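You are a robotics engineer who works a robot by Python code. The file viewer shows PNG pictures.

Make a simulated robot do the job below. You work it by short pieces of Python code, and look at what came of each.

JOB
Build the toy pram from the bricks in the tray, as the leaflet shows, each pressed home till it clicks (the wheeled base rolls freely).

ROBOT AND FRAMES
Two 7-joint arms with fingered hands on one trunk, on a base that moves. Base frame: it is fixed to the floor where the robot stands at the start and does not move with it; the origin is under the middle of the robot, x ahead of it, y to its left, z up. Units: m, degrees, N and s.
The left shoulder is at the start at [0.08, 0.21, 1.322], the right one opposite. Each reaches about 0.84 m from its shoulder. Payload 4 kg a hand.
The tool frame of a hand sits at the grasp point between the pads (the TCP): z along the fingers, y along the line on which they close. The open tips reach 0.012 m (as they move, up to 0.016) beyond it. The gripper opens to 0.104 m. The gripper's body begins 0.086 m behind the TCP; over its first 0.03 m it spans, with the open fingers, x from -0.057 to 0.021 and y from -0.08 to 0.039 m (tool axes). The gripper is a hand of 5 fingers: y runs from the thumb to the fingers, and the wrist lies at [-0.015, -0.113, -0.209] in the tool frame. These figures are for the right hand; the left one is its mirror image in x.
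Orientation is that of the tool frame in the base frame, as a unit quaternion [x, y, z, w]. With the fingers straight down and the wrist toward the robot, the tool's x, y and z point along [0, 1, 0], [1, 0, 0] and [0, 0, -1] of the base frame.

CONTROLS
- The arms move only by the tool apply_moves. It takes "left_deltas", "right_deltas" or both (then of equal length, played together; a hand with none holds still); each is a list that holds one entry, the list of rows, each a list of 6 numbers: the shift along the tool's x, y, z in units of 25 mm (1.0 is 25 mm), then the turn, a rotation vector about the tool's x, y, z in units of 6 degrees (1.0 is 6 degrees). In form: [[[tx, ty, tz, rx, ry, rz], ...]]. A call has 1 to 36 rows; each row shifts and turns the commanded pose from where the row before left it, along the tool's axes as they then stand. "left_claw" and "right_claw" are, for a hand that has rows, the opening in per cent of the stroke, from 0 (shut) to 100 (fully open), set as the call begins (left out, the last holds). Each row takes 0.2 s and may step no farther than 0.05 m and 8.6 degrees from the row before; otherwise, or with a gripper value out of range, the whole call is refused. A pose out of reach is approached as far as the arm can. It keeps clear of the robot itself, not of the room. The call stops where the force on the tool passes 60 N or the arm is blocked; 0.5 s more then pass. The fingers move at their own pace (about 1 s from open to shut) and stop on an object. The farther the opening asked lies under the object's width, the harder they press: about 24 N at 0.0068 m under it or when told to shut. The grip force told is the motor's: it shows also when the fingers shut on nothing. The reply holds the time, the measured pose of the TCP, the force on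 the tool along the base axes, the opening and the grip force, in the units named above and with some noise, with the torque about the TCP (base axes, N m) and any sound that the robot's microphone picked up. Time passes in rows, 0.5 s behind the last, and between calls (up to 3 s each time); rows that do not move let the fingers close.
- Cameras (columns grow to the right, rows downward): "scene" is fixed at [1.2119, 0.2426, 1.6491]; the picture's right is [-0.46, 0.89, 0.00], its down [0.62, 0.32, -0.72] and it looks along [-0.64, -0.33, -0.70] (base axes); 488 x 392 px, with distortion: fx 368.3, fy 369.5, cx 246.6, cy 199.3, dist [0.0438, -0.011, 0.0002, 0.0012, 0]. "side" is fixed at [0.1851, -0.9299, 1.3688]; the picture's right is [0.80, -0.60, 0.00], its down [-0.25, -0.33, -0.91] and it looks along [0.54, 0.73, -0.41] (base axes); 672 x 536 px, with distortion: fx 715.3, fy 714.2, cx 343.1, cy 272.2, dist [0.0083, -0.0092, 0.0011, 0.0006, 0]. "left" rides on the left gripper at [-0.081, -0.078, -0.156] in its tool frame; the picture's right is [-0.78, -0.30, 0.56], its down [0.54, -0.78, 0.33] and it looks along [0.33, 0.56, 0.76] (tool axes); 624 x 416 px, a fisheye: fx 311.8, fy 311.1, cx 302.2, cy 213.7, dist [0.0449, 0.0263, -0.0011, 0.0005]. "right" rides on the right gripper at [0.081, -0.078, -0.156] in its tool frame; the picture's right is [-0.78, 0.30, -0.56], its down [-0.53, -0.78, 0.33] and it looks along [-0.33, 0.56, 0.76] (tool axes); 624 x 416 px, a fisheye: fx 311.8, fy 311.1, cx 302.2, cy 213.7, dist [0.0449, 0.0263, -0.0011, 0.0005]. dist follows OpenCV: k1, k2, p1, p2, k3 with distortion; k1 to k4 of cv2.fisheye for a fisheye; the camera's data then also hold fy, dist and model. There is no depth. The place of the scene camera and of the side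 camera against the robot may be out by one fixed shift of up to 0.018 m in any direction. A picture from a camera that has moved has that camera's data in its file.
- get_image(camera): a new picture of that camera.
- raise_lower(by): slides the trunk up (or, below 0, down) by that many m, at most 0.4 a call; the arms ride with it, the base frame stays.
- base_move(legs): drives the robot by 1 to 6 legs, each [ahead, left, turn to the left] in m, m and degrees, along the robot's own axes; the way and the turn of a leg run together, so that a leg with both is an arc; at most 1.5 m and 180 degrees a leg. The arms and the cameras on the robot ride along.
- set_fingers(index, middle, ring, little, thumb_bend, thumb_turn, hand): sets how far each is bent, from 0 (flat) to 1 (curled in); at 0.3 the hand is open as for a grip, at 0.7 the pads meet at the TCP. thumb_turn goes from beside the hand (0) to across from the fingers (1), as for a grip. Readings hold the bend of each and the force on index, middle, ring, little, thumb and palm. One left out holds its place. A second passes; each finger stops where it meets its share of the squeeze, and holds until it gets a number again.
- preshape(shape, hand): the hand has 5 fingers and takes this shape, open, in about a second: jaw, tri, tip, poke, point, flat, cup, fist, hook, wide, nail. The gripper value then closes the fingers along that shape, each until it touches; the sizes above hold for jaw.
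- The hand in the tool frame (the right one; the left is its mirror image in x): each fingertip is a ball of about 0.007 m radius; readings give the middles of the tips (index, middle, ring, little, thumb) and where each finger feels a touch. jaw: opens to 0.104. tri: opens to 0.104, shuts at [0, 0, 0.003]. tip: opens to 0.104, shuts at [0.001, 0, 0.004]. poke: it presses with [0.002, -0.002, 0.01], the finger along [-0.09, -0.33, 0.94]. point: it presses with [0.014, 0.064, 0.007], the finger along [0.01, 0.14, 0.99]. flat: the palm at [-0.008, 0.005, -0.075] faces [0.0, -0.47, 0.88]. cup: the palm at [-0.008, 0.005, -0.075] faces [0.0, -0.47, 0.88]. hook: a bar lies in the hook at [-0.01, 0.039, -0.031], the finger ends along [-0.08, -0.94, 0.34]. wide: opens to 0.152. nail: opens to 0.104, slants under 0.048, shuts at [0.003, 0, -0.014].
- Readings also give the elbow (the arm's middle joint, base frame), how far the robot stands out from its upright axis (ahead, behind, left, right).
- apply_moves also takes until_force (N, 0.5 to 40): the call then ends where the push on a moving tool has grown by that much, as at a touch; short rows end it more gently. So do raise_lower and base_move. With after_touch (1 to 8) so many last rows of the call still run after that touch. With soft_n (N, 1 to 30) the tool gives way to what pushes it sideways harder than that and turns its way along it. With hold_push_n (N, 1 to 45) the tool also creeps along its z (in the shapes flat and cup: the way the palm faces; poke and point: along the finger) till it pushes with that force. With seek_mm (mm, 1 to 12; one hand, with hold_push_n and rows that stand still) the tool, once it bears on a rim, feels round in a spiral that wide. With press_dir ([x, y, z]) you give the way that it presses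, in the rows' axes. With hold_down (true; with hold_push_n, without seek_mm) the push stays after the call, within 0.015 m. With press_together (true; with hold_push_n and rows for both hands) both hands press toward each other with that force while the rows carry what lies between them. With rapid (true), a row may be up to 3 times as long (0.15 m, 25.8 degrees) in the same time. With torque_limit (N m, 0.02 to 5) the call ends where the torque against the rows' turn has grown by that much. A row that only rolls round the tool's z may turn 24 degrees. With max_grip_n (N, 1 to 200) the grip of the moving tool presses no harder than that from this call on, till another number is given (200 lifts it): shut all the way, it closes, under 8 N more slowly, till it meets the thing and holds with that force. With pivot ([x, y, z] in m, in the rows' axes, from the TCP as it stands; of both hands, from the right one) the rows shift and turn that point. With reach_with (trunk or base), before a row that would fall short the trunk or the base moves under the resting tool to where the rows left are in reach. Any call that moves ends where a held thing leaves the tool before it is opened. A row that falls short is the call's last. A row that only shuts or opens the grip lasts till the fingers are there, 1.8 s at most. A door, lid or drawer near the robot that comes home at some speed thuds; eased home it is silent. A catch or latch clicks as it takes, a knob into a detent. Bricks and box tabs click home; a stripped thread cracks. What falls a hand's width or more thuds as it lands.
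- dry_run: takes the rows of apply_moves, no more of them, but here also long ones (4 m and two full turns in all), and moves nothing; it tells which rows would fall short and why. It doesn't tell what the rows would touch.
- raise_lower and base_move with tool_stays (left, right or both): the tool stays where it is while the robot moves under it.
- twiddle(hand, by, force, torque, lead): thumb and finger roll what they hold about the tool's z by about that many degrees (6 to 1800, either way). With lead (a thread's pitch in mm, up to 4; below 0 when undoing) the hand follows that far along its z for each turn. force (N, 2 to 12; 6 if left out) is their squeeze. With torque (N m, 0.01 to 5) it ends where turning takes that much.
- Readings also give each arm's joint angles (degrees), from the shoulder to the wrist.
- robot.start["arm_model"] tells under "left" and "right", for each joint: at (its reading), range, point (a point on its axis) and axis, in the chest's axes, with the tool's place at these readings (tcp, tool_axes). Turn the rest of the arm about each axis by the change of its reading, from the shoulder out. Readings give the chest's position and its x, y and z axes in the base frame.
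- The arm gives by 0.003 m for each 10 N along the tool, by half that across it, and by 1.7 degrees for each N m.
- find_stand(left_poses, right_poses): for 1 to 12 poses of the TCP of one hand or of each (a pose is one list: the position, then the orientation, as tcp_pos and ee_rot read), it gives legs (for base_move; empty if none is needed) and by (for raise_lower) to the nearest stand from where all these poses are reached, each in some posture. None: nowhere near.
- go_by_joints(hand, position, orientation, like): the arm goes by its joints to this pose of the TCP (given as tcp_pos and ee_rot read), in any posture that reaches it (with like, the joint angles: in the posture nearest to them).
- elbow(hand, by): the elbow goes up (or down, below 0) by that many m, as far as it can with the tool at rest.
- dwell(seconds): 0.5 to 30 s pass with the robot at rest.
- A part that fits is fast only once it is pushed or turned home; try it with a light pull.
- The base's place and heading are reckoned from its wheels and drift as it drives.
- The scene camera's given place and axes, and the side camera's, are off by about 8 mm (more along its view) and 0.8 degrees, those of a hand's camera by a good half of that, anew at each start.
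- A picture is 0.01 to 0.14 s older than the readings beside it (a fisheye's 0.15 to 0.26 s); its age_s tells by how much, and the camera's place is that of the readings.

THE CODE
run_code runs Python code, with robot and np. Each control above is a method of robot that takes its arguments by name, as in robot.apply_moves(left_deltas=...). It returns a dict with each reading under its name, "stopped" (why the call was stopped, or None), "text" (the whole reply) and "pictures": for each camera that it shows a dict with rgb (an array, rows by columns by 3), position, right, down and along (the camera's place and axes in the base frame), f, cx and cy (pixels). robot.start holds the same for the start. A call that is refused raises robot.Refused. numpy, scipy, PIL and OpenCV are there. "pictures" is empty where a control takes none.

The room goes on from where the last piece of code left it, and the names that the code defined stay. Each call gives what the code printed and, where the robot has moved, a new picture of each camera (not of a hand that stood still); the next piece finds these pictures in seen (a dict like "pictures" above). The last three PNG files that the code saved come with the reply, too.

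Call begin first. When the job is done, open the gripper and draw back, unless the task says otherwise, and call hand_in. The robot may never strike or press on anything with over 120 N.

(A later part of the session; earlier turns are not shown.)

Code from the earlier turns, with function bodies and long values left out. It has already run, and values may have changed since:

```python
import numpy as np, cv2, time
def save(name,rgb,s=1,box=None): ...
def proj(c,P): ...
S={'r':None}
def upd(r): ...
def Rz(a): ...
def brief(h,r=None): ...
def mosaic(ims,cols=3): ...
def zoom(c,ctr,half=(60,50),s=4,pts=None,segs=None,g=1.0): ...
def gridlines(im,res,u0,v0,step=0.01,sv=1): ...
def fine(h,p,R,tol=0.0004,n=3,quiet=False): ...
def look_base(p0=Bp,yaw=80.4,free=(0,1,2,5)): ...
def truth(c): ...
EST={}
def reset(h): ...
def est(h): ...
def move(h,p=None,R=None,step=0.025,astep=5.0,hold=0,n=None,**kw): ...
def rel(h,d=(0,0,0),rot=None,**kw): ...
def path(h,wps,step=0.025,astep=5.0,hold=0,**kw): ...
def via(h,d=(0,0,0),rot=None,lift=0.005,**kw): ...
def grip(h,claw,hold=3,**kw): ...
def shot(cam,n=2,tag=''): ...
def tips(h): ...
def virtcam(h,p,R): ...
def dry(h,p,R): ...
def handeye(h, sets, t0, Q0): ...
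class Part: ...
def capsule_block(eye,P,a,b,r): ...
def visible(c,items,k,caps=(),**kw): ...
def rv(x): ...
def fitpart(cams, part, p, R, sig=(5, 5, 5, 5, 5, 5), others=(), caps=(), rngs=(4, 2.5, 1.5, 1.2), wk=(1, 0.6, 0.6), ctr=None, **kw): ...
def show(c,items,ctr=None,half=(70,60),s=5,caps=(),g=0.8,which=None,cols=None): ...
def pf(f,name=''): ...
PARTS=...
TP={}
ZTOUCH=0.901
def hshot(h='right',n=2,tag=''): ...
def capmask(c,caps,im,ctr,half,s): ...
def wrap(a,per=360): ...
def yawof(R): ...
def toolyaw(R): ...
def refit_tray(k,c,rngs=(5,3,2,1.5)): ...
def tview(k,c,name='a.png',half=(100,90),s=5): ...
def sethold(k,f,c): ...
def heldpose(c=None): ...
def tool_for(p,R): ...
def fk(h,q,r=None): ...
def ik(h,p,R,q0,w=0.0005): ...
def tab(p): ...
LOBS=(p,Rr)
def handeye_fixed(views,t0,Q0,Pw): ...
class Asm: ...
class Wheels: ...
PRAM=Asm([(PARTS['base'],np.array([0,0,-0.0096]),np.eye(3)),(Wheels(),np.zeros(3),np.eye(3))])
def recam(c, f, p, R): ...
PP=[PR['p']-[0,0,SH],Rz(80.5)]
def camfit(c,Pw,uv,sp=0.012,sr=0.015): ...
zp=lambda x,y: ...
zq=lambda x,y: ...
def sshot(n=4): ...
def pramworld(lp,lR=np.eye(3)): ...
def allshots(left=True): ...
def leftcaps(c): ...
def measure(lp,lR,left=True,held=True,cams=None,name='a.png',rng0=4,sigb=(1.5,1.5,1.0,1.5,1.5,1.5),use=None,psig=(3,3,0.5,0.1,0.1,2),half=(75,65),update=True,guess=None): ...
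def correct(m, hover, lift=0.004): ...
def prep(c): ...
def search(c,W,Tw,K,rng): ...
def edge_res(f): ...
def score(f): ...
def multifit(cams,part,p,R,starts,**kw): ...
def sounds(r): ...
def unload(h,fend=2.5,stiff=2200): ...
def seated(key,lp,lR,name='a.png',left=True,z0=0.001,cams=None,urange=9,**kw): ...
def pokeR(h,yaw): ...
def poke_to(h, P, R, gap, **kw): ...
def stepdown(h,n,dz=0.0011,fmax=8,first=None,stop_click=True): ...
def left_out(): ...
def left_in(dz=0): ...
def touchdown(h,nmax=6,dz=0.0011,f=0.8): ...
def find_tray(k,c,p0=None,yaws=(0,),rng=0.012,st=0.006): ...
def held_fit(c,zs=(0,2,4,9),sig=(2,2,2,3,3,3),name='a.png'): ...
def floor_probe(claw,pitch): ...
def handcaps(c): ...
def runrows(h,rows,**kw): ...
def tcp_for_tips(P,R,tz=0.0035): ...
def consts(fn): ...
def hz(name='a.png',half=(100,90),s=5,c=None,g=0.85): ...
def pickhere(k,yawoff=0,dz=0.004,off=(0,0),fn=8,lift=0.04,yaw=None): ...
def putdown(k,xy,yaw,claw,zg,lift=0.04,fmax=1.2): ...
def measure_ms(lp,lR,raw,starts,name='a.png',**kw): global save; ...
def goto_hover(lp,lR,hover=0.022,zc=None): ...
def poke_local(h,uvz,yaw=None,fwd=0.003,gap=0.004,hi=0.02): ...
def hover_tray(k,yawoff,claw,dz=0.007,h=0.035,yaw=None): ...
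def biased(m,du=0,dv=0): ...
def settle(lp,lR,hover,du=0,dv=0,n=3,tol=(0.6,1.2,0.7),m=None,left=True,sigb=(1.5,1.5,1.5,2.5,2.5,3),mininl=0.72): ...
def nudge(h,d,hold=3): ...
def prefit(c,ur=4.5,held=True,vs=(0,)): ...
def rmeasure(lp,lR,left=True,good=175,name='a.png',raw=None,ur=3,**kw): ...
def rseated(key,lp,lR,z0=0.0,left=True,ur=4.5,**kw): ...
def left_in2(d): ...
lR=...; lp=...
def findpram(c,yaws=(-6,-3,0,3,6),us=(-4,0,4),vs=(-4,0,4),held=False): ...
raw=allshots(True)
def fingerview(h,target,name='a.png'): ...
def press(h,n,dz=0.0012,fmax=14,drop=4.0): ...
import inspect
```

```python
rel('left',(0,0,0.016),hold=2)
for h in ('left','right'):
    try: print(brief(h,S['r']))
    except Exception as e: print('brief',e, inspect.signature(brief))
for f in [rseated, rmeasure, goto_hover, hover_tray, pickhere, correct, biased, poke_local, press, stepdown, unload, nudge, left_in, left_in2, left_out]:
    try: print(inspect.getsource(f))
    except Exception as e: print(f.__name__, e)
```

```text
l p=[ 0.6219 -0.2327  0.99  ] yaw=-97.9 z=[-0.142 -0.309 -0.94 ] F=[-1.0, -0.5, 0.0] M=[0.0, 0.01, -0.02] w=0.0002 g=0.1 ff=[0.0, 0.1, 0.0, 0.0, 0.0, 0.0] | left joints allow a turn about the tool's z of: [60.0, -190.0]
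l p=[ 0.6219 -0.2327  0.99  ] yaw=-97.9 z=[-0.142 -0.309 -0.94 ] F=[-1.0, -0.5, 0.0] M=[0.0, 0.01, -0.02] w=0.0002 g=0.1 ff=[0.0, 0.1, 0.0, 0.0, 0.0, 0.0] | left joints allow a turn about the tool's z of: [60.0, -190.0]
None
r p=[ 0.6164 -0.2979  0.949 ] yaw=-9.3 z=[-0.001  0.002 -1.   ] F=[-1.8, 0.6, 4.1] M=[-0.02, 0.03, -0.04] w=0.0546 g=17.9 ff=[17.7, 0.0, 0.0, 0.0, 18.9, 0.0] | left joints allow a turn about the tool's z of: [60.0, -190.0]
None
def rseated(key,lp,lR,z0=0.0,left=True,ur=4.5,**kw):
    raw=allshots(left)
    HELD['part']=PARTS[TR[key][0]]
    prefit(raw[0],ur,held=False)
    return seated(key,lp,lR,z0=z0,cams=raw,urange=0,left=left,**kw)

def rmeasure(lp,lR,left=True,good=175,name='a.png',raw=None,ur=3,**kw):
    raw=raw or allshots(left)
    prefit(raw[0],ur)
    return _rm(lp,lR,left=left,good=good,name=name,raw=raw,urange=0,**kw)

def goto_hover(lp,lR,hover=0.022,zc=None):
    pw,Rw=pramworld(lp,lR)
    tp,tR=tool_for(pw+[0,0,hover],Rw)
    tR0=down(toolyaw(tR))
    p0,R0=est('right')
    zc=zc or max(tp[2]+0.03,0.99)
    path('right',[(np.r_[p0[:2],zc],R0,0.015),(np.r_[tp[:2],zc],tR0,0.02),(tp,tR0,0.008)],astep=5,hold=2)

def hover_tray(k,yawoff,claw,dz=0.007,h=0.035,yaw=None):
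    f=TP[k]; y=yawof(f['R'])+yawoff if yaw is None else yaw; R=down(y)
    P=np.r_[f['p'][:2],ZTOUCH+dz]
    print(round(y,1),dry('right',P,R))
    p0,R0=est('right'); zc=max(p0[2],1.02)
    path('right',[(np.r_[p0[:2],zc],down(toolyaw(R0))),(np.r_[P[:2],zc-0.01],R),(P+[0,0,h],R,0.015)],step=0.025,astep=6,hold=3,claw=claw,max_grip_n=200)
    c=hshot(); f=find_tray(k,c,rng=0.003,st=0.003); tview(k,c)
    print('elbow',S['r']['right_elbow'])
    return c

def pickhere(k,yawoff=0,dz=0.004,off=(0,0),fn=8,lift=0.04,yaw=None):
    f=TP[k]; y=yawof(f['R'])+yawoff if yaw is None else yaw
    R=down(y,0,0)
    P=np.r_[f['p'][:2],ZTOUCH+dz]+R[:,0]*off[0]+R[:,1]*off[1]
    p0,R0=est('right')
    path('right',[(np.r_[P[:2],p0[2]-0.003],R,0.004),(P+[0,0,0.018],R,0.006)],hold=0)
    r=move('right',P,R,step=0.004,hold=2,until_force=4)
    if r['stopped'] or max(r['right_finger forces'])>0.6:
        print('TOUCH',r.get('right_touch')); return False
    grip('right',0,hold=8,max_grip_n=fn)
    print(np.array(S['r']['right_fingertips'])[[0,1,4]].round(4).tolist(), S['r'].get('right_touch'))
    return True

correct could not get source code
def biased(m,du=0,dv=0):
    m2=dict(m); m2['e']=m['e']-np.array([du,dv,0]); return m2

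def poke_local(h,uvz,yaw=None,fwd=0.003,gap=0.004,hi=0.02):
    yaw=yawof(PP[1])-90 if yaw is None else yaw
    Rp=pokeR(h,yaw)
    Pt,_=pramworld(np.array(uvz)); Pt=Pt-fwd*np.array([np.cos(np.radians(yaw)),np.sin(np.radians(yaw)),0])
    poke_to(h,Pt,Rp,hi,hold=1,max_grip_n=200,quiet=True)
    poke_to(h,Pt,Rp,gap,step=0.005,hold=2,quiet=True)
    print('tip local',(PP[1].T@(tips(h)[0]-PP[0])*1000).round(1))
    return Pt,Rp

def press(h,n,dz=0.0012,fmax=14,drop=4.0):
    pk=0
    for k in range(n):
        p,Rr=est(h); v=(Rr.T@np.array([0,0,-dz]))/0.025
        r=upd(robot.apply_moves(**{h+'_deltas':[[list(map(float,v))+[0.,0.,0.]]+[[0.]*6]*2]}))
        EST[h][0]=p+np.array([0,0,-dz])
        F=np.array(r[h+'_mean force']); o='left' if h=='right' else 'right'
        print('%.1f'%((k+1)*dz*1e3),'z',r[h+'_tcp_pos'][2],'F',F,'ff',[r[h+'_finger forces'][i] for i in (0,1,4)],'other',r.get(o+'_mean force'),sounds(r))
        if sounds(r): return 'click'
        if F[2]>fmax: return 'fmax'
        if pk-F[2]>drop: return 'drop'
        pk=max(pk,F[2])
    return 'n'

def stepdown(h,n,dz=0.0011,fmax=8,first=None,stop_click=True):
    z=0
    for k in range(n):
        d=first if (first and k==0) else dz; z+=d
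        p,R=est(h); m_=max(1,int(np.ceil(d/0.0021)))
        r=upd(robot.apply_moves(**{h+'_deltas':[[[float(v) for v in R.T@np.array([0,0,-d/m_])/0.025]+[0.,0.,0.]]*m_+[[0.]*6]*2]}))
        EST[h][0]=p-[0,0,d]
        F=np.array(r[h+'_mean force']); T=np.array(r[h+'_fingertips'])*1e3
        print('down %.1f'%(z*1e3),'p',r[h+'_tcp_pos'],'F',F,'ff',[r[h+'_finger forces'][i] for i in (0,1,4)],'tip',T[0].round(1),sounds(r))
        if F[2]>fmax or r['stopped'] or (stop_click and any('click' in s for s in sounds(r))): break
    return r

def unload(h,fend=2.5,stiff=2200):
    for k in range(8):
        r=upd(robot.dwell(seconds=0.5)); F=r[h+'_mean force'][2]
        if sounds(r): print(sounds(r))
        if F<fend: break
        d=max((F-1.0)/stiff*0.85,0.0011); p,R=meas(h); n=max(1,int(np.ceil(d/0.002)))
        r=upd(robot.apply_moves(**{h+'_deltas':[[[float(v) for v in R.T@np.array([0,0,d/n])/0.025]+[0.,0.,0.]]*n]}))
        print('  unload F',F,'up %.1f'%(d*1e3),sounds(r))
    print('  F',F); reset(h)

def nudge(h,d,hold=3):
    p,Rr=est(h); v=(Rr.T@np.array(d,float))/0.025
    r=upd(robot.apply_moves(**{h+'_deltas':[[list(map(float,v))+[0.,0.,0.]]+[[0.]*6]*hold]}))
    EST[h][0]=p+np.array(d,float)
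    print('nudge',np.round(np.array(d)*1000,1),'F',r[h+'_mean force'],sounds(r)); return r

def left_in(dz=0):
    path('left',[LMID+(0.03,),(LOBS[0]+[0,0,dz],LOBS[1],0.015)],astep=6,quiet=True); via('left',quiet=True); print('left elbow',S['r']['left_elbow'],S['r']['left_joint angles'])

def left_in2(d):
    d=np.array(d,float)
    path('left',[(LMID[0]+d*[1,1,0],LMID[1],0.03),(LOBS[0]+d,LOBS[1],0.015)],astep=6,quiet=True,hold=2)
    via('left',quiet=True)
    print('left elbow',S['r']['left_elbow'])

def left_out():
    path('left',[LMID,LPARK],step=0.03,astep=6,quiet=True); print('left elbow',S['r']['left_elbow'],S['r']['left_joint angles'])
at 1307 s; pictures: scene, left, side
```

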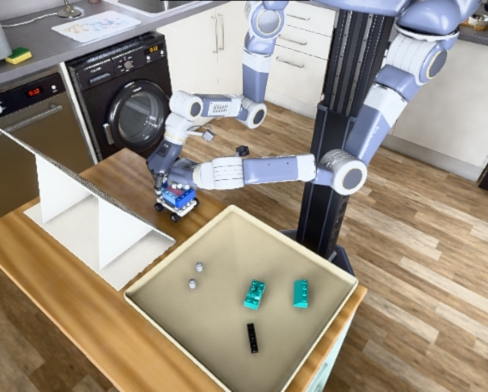

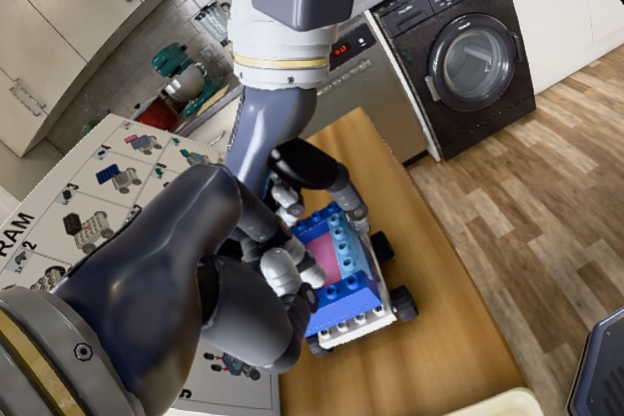

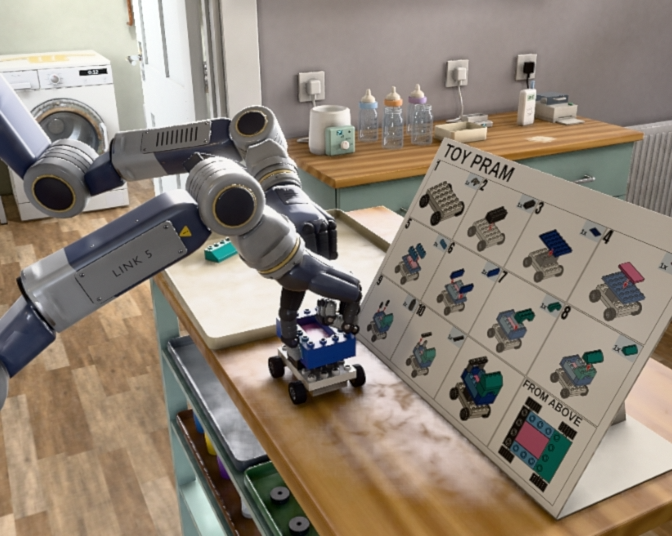

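```python
path('left',[(est('left')[0]+[0,0.02,0.02],est('left')[1]),(LOBS[0]+[0,0.02,0.01],LOBS[1])],hold=2)
print(lp,yawof(lR))
m=rseated('blueA',lp,lR)
print(PP)
```

```text
l p=[ 0.6876 -0.1728  0.9979] yaw=-88.3 z=[ 0.022 -0.576 -0.817] F=[-1.5, 0.6, -0.6] M=[-0.02, 0.01, 0.02] w=0.0002 g=0.0 ff=[0.0, 0.0, 0.0, 0.0, 0.0, 0.1] | left joints allow a turn about the tool's z of: [110.0, -240.0]
[0.04   0.     0.0256] -89.99999999999999
prefit moved [-5.4  0.8] yaw 80.66 inl 0.82 score 406
   right pram dx [-0.03  0.03 -0.17 -0.03  0.41 -0.16] rms 0.26 inl 0.90 n 843
   left pram dx [-0.86 -0.84 -0.3   0.01  0.43 -0.09] rms 0.28 inl 0.83 n 932
   side pram dx [ 1.44  0.13 -0.73 -0.17 -0.06 -0.21] rms 0.29 inl 0.88 n 850
pram moved [-0.08  0.11  0.01] yaw 80.78 tilt [ 0.08 -0.03]
   scores [209. 208. 209. 209. 209.] [0.0, 0.0, 0.1, 0.1, 0.2]
   right brick [ 0.12  0.07 -0.03] [-0.31 -1.04  0.02] sd [0.13 0.06 0.1 ] rms 0.34 inl 0.72 n 229
   left brick [-0.   -0.03 -0.04] [-0.32 -1.22 -0.65] sd [0.09 0.25 0.37] rms 0.29 inl 0.80 n 201
   side brick [-0.21 -0.06 -0.04] [-0.33 -1.13  0.22] sd [0.32 0.43 0.84] rms 0.23 inl 0.85 n 55
BRICK off (u,v,z) mm [ 0.12 -0.01 -0.03] rot [-0.33 -1.14 -0.07] sd [0.08 0.06 0.09 0.22 0.21 0.1 ] rms 0.32 inl 0.77
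[array([ 0.6217, -0.2757,  0.9166]), array([[ 0.1629, -0.9866,  0.    ],
       [ 0.9866,  0.1629,  0.    ],
       [ 0.    ,  0.    ,  1.    ]])]
at 1310 s; pictures: scene, left, side, a.png
```

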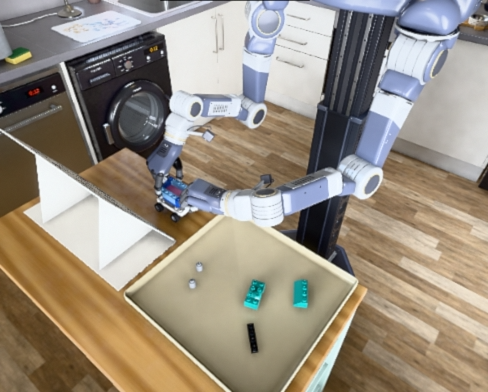

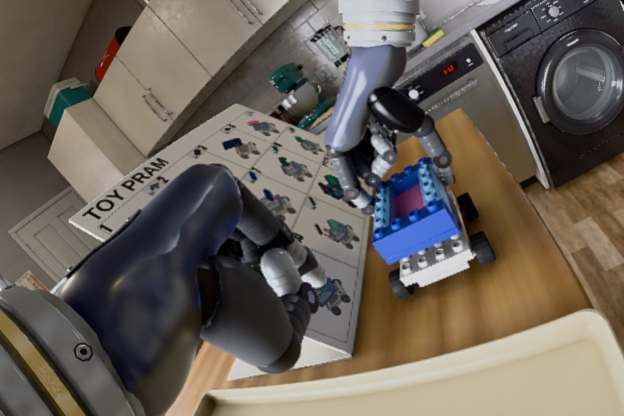

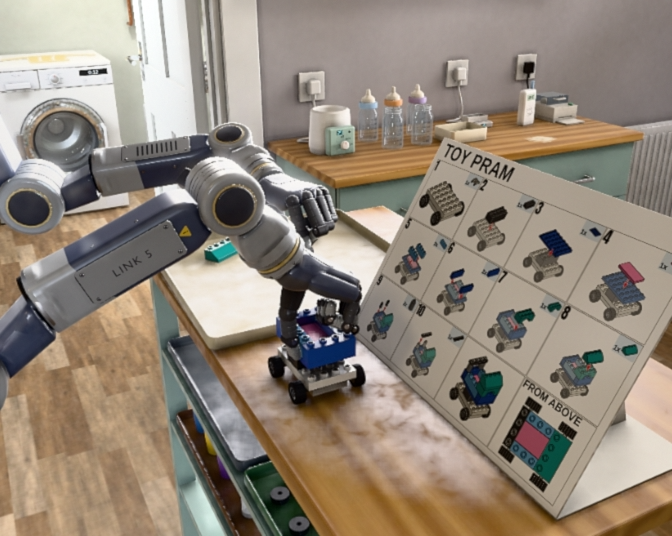

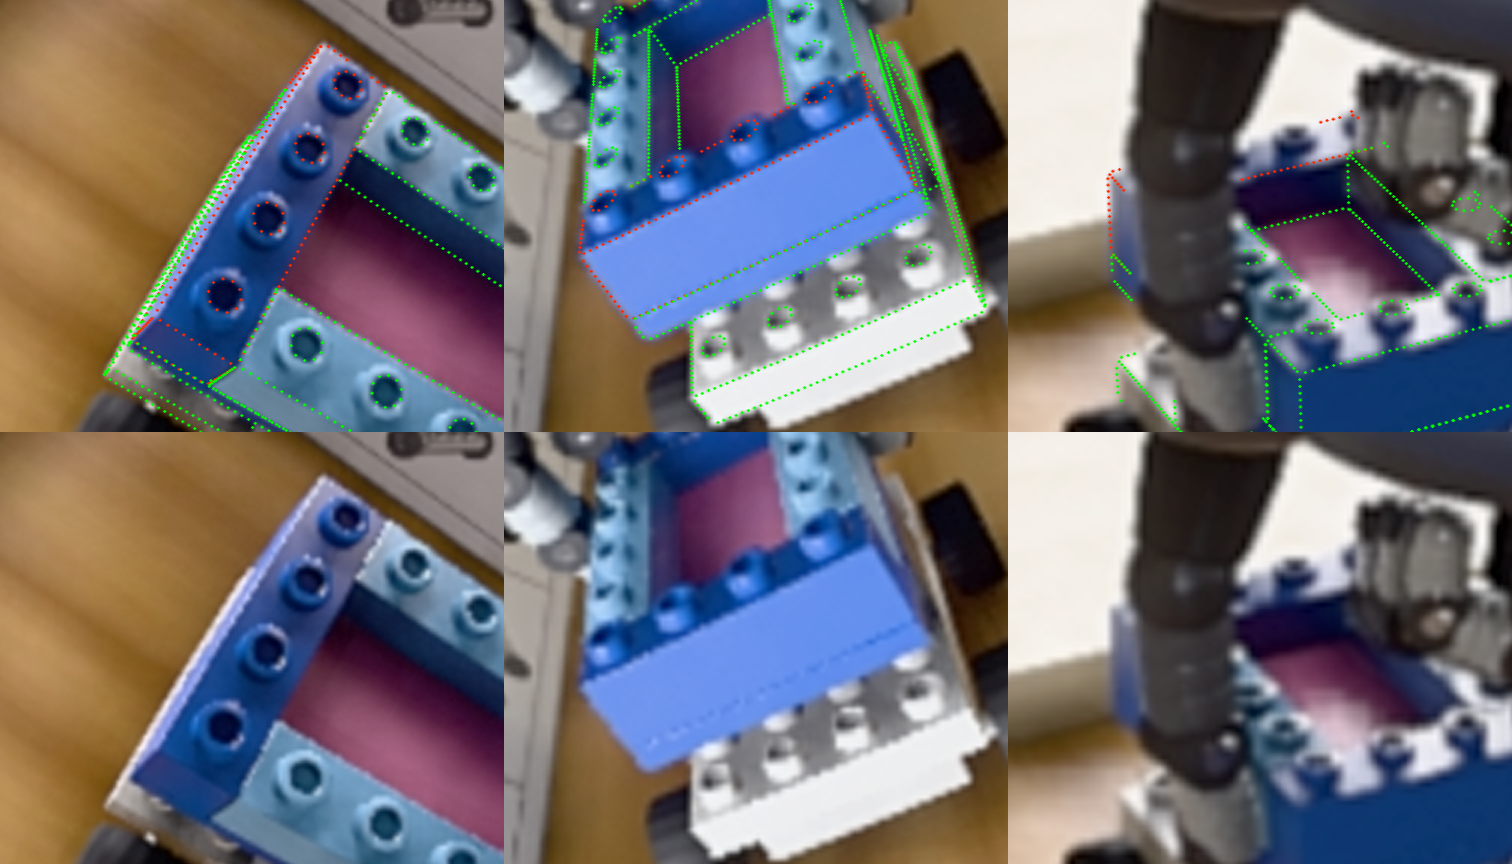

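```python
PRAM.items.append((PARTS['b14'],lp.copy(),lR.copy()))
print(len(PRAM.items))
unload('right')
grip('right',76,hold=6,max_grip_n=200)
rel('right',(0,0,0.03),step=0.006)
rel('right',(0,0,0.03),step=0.015,hold=2)
left_out()
c=hshot()
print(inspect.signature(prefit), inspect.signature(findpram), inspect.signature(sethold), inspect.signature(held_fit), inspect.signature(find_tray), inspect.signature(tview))
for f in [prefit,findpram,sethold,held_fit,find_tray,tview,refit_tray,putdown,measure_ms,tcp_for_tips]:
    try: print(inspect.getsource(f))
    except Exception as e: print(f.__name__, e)
```

```text
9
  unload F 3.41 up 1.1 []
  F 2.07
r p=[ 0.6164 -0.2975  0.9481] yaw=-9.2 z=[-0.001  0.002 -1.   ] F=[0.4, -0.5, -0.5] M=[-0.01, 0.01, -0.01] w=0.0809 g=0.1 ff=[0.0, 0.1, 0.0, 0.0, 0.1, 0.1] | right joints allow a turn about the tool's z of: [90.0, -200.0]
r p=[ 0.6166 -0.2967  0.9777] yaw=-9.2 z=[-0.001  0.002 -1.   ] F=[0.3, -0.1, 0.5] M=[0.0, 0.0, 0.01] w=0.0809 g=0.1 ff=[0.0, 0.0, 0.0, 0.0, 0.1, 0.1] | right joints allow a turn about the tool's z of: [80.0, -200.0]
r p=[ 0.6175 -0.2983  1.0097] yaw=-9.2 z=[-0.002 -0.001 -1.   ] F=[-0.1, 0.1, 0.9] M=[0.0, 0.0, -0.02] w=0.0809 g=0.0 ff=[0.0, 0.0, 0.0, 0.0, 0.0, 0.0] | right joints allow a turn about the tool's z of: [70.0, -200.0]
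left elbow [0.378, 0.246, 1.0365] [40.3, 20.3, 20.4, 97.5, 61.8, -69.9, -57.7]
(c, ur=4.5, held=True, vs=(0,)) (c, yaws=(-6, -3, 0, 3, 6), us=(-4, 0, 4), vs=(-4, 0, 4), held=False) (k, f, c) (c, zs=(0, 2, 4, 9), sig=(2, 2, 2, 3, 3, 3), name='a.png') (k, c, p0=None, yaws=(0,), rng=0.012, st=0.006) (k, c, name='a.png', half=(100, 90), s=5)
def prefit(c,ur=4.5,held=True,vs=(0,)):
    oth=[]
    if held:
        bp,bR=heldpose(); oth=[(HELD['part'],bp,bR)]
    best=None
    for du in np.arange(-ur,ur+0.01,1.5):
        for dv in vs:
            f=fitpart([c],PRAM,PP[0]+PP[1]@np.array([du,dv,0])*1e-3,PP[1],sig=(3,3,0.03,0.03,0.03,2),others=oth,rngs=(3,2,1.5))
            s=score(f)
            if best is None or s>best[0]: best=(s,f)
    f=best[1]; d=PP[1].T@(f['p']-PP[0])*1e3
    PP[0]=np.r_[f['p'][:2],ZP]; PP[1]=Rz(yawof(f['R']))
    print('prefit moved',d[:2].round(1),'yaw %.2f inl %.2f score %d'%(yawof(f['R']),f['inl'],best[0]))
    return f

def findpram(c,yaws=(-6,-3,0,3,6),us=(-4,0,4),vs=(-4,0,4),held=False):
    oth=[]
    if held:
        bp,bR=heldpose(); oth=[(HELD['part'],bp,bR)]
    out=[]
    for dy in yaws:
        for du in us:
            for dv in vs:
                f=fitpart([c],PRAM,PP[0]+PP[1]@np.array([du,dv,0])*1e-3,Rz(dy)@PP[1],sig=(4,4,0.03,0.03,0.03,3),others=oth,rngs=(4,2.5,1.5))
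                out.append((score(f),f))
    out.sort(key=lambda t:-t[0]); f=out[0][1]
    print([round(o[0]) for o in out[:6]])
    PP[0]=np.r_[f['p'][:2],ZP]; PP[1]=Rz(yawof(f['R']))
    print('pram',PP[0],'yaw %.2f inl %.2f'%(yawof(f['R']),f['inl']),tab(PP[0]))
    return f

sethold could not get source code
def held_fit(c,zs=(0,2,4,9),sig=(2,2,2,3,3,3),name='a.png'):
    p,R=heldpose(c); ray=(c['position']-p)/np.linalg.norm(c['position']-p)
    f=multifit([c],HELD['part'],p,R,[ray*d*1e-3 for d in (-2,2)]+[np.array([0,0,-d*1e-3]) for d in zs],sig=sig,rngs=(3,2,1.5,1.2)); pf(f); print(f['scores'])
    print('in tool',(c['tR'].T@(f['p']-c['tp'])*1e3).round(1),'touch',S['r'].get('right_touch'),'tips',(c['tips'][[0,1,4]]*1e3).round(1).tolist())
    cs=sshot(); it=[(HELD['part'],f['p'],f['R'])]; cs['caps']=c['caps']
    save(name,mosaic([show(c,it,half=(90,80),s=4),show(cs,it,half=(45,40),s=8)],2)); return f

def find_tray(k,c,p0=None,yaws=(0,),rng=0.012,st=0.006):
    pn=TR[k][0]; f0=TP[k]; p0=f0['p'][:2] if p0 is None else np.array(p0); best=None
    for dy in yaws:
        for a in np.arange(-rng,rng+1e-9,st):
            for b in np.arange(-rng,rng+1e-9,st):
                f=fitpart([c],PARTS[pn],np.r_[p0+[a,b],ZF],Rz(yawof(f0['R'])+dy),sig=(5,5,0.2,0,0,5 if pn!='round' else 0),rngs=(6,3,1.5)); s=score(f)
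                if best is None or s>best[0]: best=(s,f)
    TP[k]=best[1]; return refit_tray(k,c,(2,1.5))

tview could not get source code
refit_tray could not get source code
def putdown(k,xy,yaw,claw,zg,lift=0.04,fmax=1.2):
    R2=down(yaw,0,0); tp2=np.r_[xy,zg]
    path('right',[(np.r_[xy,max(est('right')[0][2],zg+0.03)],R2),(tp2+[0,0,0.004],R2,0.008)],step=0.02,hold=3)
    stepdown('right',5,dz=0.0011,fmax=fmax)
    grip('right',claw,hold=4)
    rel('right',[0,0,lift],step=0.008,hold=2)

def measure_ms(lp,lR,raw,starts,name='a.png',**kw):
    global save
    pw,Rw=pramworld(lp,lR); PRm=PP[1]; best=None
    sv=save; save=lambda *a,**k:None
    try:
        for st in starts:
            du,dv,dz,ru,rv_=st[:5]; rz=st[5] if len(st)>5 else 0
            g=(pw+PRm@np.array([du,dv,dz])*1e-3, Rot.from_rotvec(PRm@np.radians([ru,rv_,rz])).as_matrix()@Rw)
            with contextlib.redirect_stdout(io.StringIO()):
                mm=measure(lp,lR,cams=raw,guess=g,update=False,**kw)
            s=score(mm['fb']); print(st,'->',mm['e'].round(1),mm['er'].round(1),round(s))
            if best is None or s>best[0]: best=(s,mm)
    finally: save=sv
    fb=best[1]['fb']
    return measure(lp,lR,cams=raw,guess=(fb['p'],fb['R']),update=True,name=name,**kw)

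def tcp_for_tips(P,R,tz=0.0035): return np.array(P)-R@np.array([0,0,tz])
at 1322 s; pictures: scene, right, left, side
```

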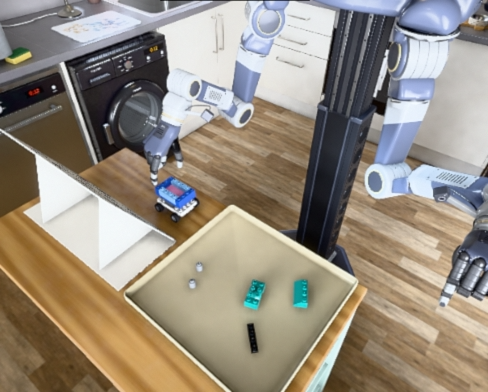

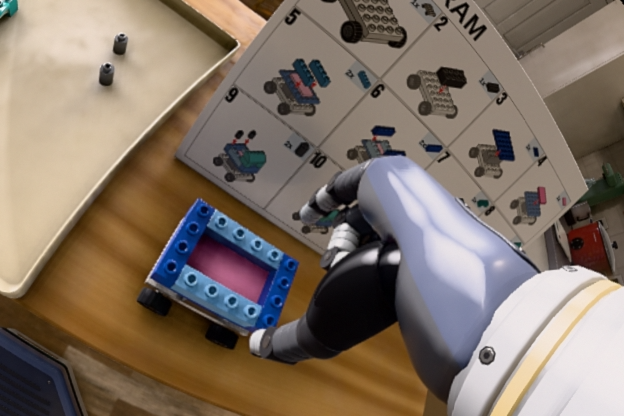

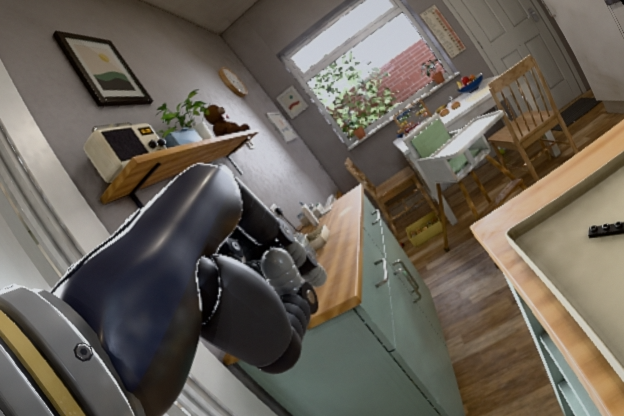

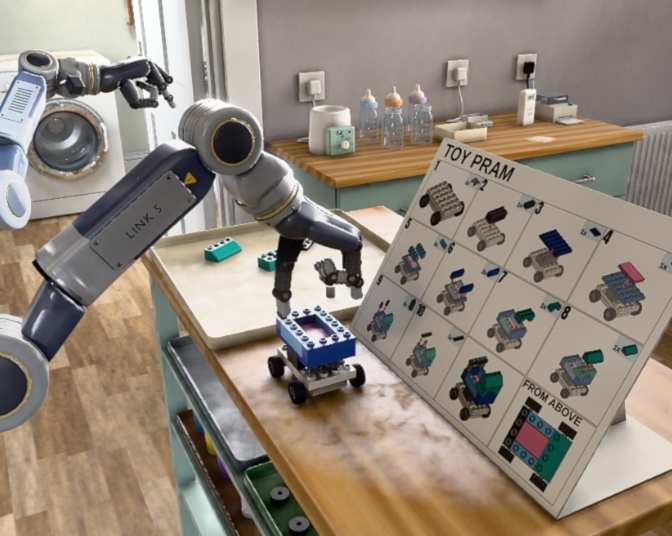

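```python
findpram(c,yaws=(0,),us=(-4,0,4),vs=(0,))
rel('right',(0,0,0.015),step=0.015)
upd(robot.preshape(shape='tri',hand='right')); reset('right')
c=hover_tray('arch',0,76,dz=0.004)
f=TP['arch']; print(f['p'],yawof(f['R']),f['inl'])
```

```text
[695, 682, 349]
pram [ 0.621  -0.2765  0.9166] yaw 80.71 inl 0.84 [[ 0.658 -0.169  0.917]]
r p=[ 0.6178 -0.2982  1.0231] yaw=-9.2 z=[-0.003  0.    -1.   ] F=[0.4, 0.9, -0.2] M=[0.01, -0.01, -0.04] w=0.0809 g=0.0 ff=[0.1, 0.0, 0.0, 0.0, 0.0, 0.0] | right joints allow a turn about the tool's z of: [60.0, -200.0]
9.6 every row is in reach
r p=[0.7799 0.0623 0.9398] yaw=9.3 z=[ 0.  0. -1.] F=[0.1, 0.3, 0.5] M=[0.0, 0.0, -0.05] w=0.0786 g=0.1 ff=[0.0, 0.0, 0.1, 0.0, 0.0, 0.1] | right joints allow a turn about the tool's z of: [50.0, -70.0]
arch p [0.7784 0.0607 0.8875] yaw 9.61 tilt [0. 0.] sd [0.14 0.11 0.28 0.   0.   0.13] rms 0.31 inl 0.85 n 257
elbow [0.4564, -0.1823, 1.1291]
[0.7784 0.0607 0.8875] 9.605217474540835 0.8546501718200232
at 1330 s; pictures: scene, right, side, a.png
```

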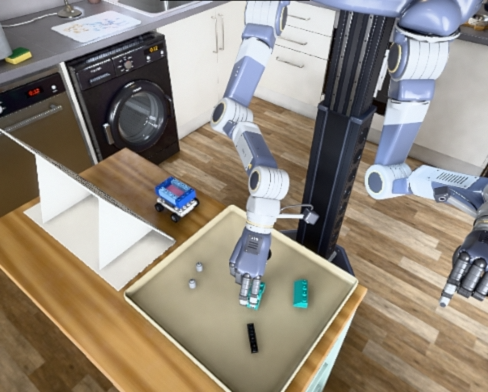

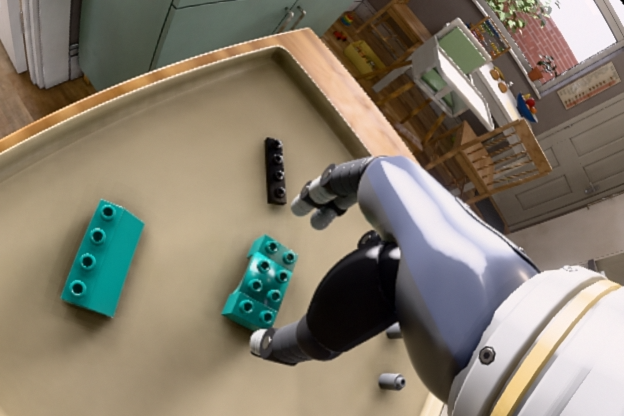

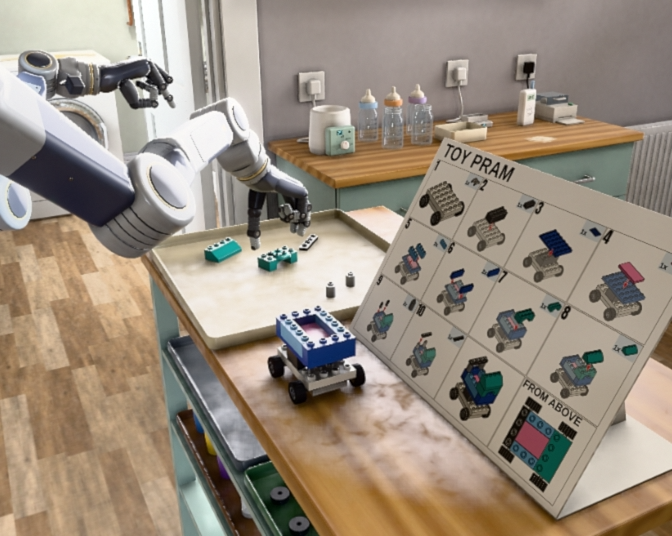

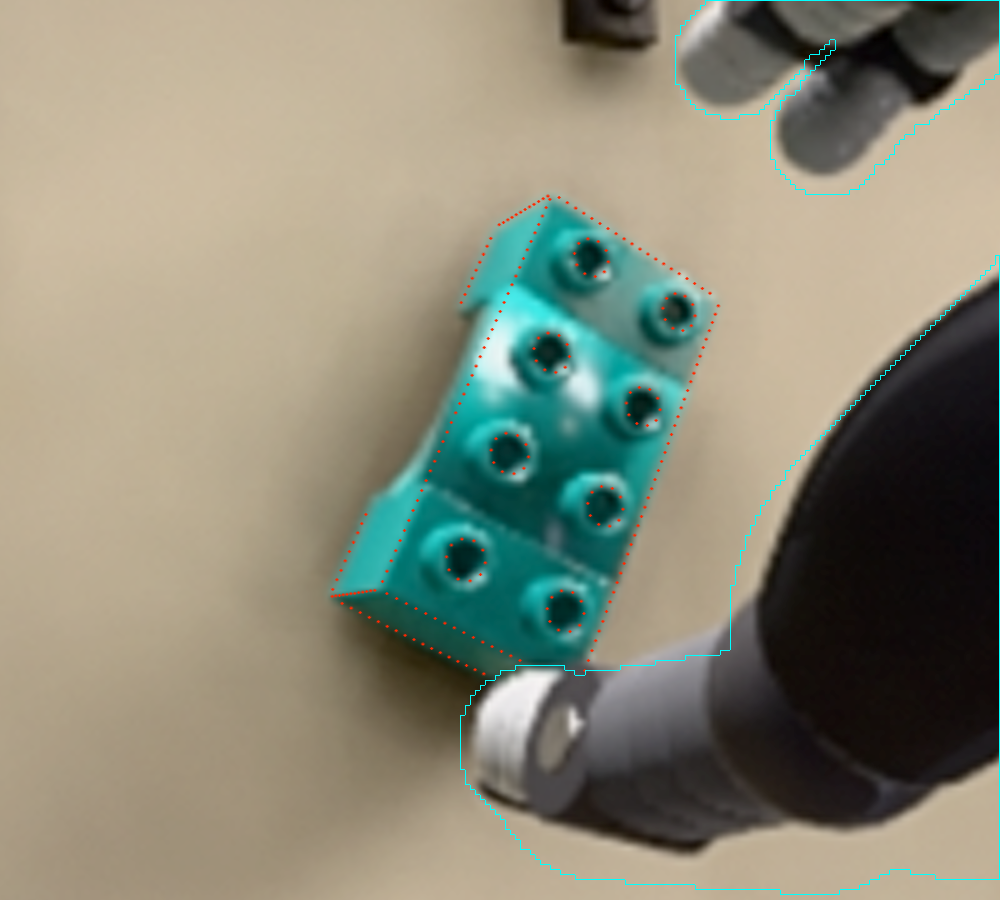

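```python
print(np.array(S['r']['right_fingertips']).round(4), ZTOUCH)
ok=pickhere('arch',0,dz=0.004,off=(0,0),fn=8)
print(ok)
```

```text
[[ 0.0088  0.0469  0.0035]
 [-0.0096  0.0454  0.0039]
 [-0.0256 -0.007  -0.0552]
 [-0.0371 -0.0079 -0.0619]
 [-0.0005 -0.048   0.0037]] 0.901
r p=[0.7781 0.06   0.9245] yaw=9.3 z=[ 0.  0. -1.] F=[-0.1, 0.1, -0.5] M=[0.03, -0.03, -0.03] w=0.0786 g=0.0 ff=[0.1, 0.1, 0.1, 0.1, 0.0, 0.0] | right joints allow a turn about the tool's z of: [50.0, -70.0]
r p=[0.7791 0.06   0.9071] yaw=9.8 z=[-0.003 -0.    -1.   ] F=[-0.4, 0.8, 0.9] M=[-0.04, 0.01, -0.01] w=0.0786 g=0.1 ff=[0.0, 0.1, 0.0, 0.1, 0.0, 0.0] | right joints allow a turn about the tool's z of: [50.0, -60.0]
r p=[0.7792 0.0599 0.9071] yaw=9.8 z=[-0.003 -0.    -1.   ] F=[0.5, 1.1, 0.8] M=[0.01, 0.01, -0.01] w=0.0582 g=7.4 ff=[3.8, 3.8, 0.0, 0.0, 7.6, 0.0] | right joints allow a turn about the tool's z of: [50.0, -60.0]
[[0.0086, 0.0362, 0.0039], [-0.0091, 0.0357, 0.0034], [0.0003, -0.038, 0.0024]] [[0.0078, 0.0315, 0.003], [-0.0091, 0.0314, 0.0038], None, None, [-0.0005, -0.033, 0.0031]]
True
at 1336 s; pictures: scene, right, side
```

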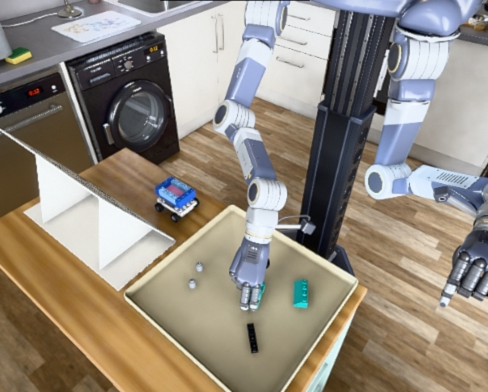

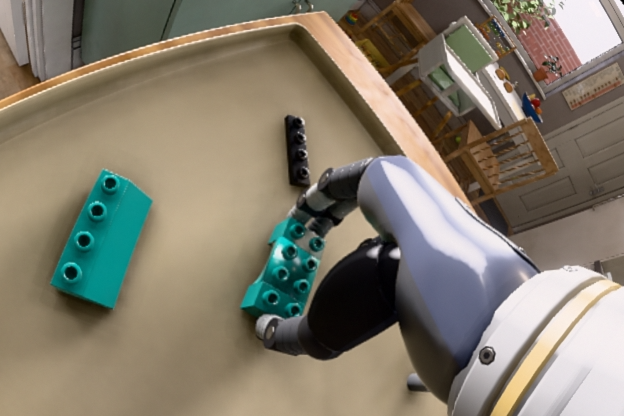

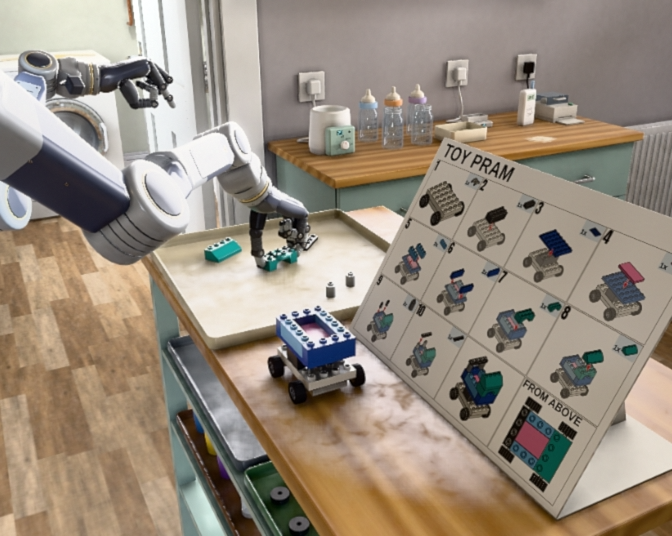

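```python
c=hshot(); f=find_tray('arch',c,rng=0.003,st=0.003); sethold('arch',TP['arch'],c)
rel('right',(0,0,0.012),step=0.004)
rel('right',(0,0,0.03),step=0.01,hold=2)
c=hshot(); f=held_fit(c)
```

```text
arch p [0.7787 0.0603 0.8877] yaw 9.33 tilt [0. 0.] sd [0.17 0.12 0.28 0.   0.   0.13] rms 0.35 inl 0.75 n 202
held arch t [-0.21  0.15 17.86] long axis [-0.0057  1.     -0.0007] up [ 0.0001 -0.0007 -1.    ]
r p=[0.7783 0.0606 0.9186] yaw=9.8 z=[-0.003 -0.    -1.   ] F=[0.8, 0.7, -0.4] M=[0.0, 0.0, 0.01] w=0.0582 g=8.3 ff=[3.8, 3.8, 0.0, 0.0, 7.6, 0.1] | right joints allow a turn about the tool's z of: [50.0, -70.0]
r p=[0.7787 0.0607 0.9491] yaw=9.8 z=[-0.002  0.001 -1.   ] F=[0.0, -0.5, 0.0] M=[0.02, 0.0, 0.01] w=0.0582 g=7.5 ff=[3.8, 3.8, 0.1, 0.0, 7.7, 0.0] | right joints allow a turn about the tool's z of: [60.0, -70.0]
 p [0.7783 0.0601 0.9301] yaw 9.15 tilt [0.92 1.19] sd [0.28 0.16 0.4  0.34 0.39 0.18] rms 0.28 inl 0.83 n 201
[95. 95. 95. 95. 95. 54.]
in tool [-0.4 -0.3 17.8] touch [[0.0083, 0.0308, 0.0037], [-0.0095, 0.0315, 0.0031], None, None, [-0.0003, -0.033, 0.0033]] tips [[8.6, 36.2, 3.9], [-9.1, 35.7, 3.4], [0.3, -38.0, 2.4]]
at 1339 s; pictures: scene, right, side, a.png
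```

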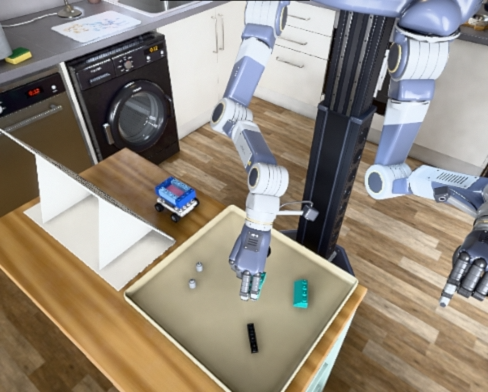

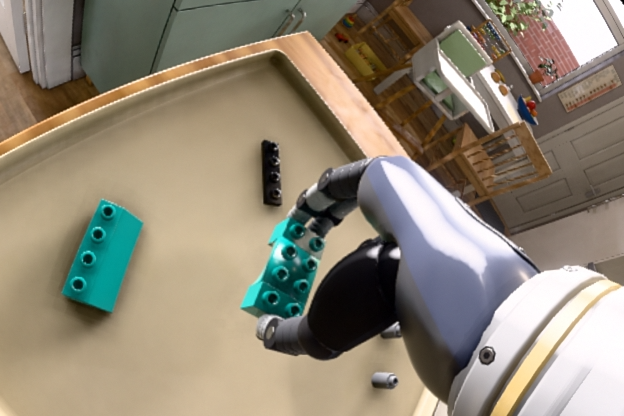

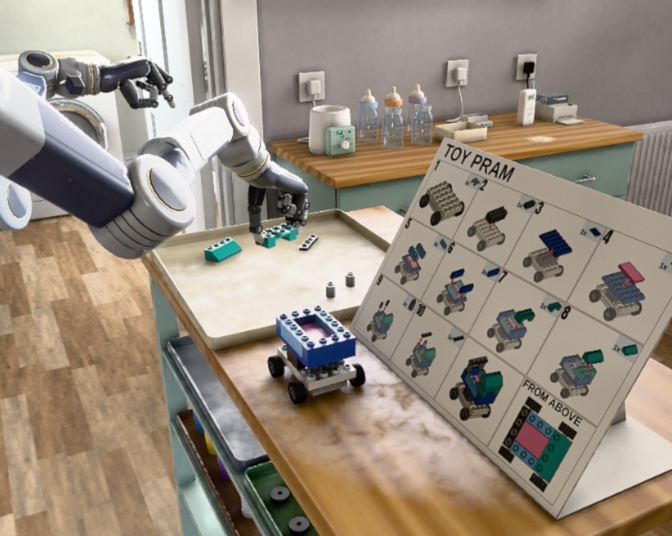

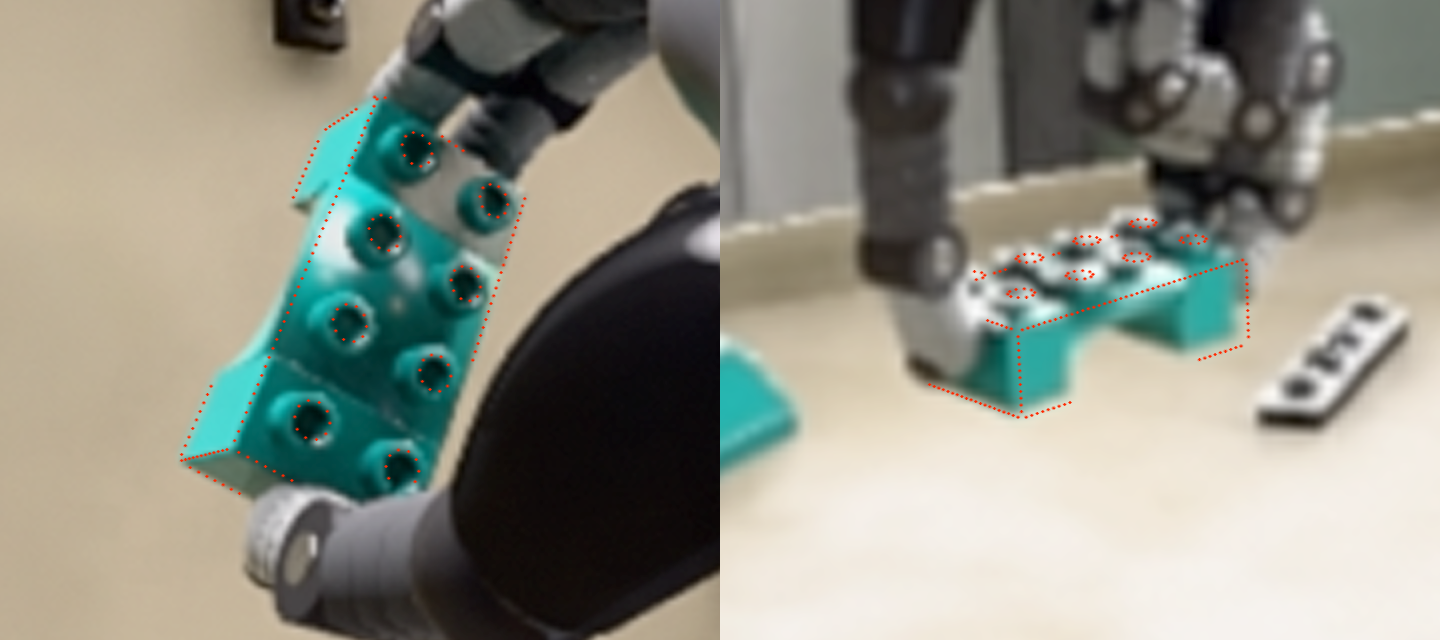

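```python
lp=np.array([-0.032,0,0.0448]); lR=Rz(-90)
goto_hover(lp,lR,hover=0.016)
left_in()
m=rmeasure(lp,lR)
```

```text
r p=[ 0.6153 -0.3089  0.9952] yaw=-8.8 z=[ 0.003  0.003 -1.   ] F=[0.8, 0.9, 0.1] M=[-0.01, -0.01, -0.02] w=0.0578 g=8.1 ff=[3.7, 4.2, 0.1, 0.0, 7.9, 0.0] | right joints allow a turn about the tool's z of: [70.0, -200.0]
left elbow [0.4328, 0.1715, 1.0574] [-8.0, 30.8, -12.5, 64.1, 73.3, -61.3, -74.6]
prefit moved [ 2.6 -0. ] yaw 80.85 inl 0.89 score 462
pram moved [-0.55  0.03  0.05] yaw 80.77 tilt [ 0.04 -0.04]
   right brick [-3.37  0.45 15.59] [-0.48  0.33  0.04] sd [0.11 0.1  0.14] rms 0.30 inl 0.78 n 196
   left brick [-4.08  0.22 15.57] [-0.52  0.2   0.45] sd [0.14 0.41 0.44] rms 0.30 inl 0.78 n 197
   side brick [-3.46  0.99 15.59] [-0.52  0.23  0.66] sd [0.24 0.29 0.43] rms 0.27 inl 0.87 n 200
BRICK off (u,v,z) mm [-3.37  0.51 15.62] rot [-0.54  0.22  0.06] sd [0.08 0.09 0.07 0.23 0.16 0.13] rms 0.31 i
score 242
at 1355 s; pictures: scene, right, left, side, a.png
```

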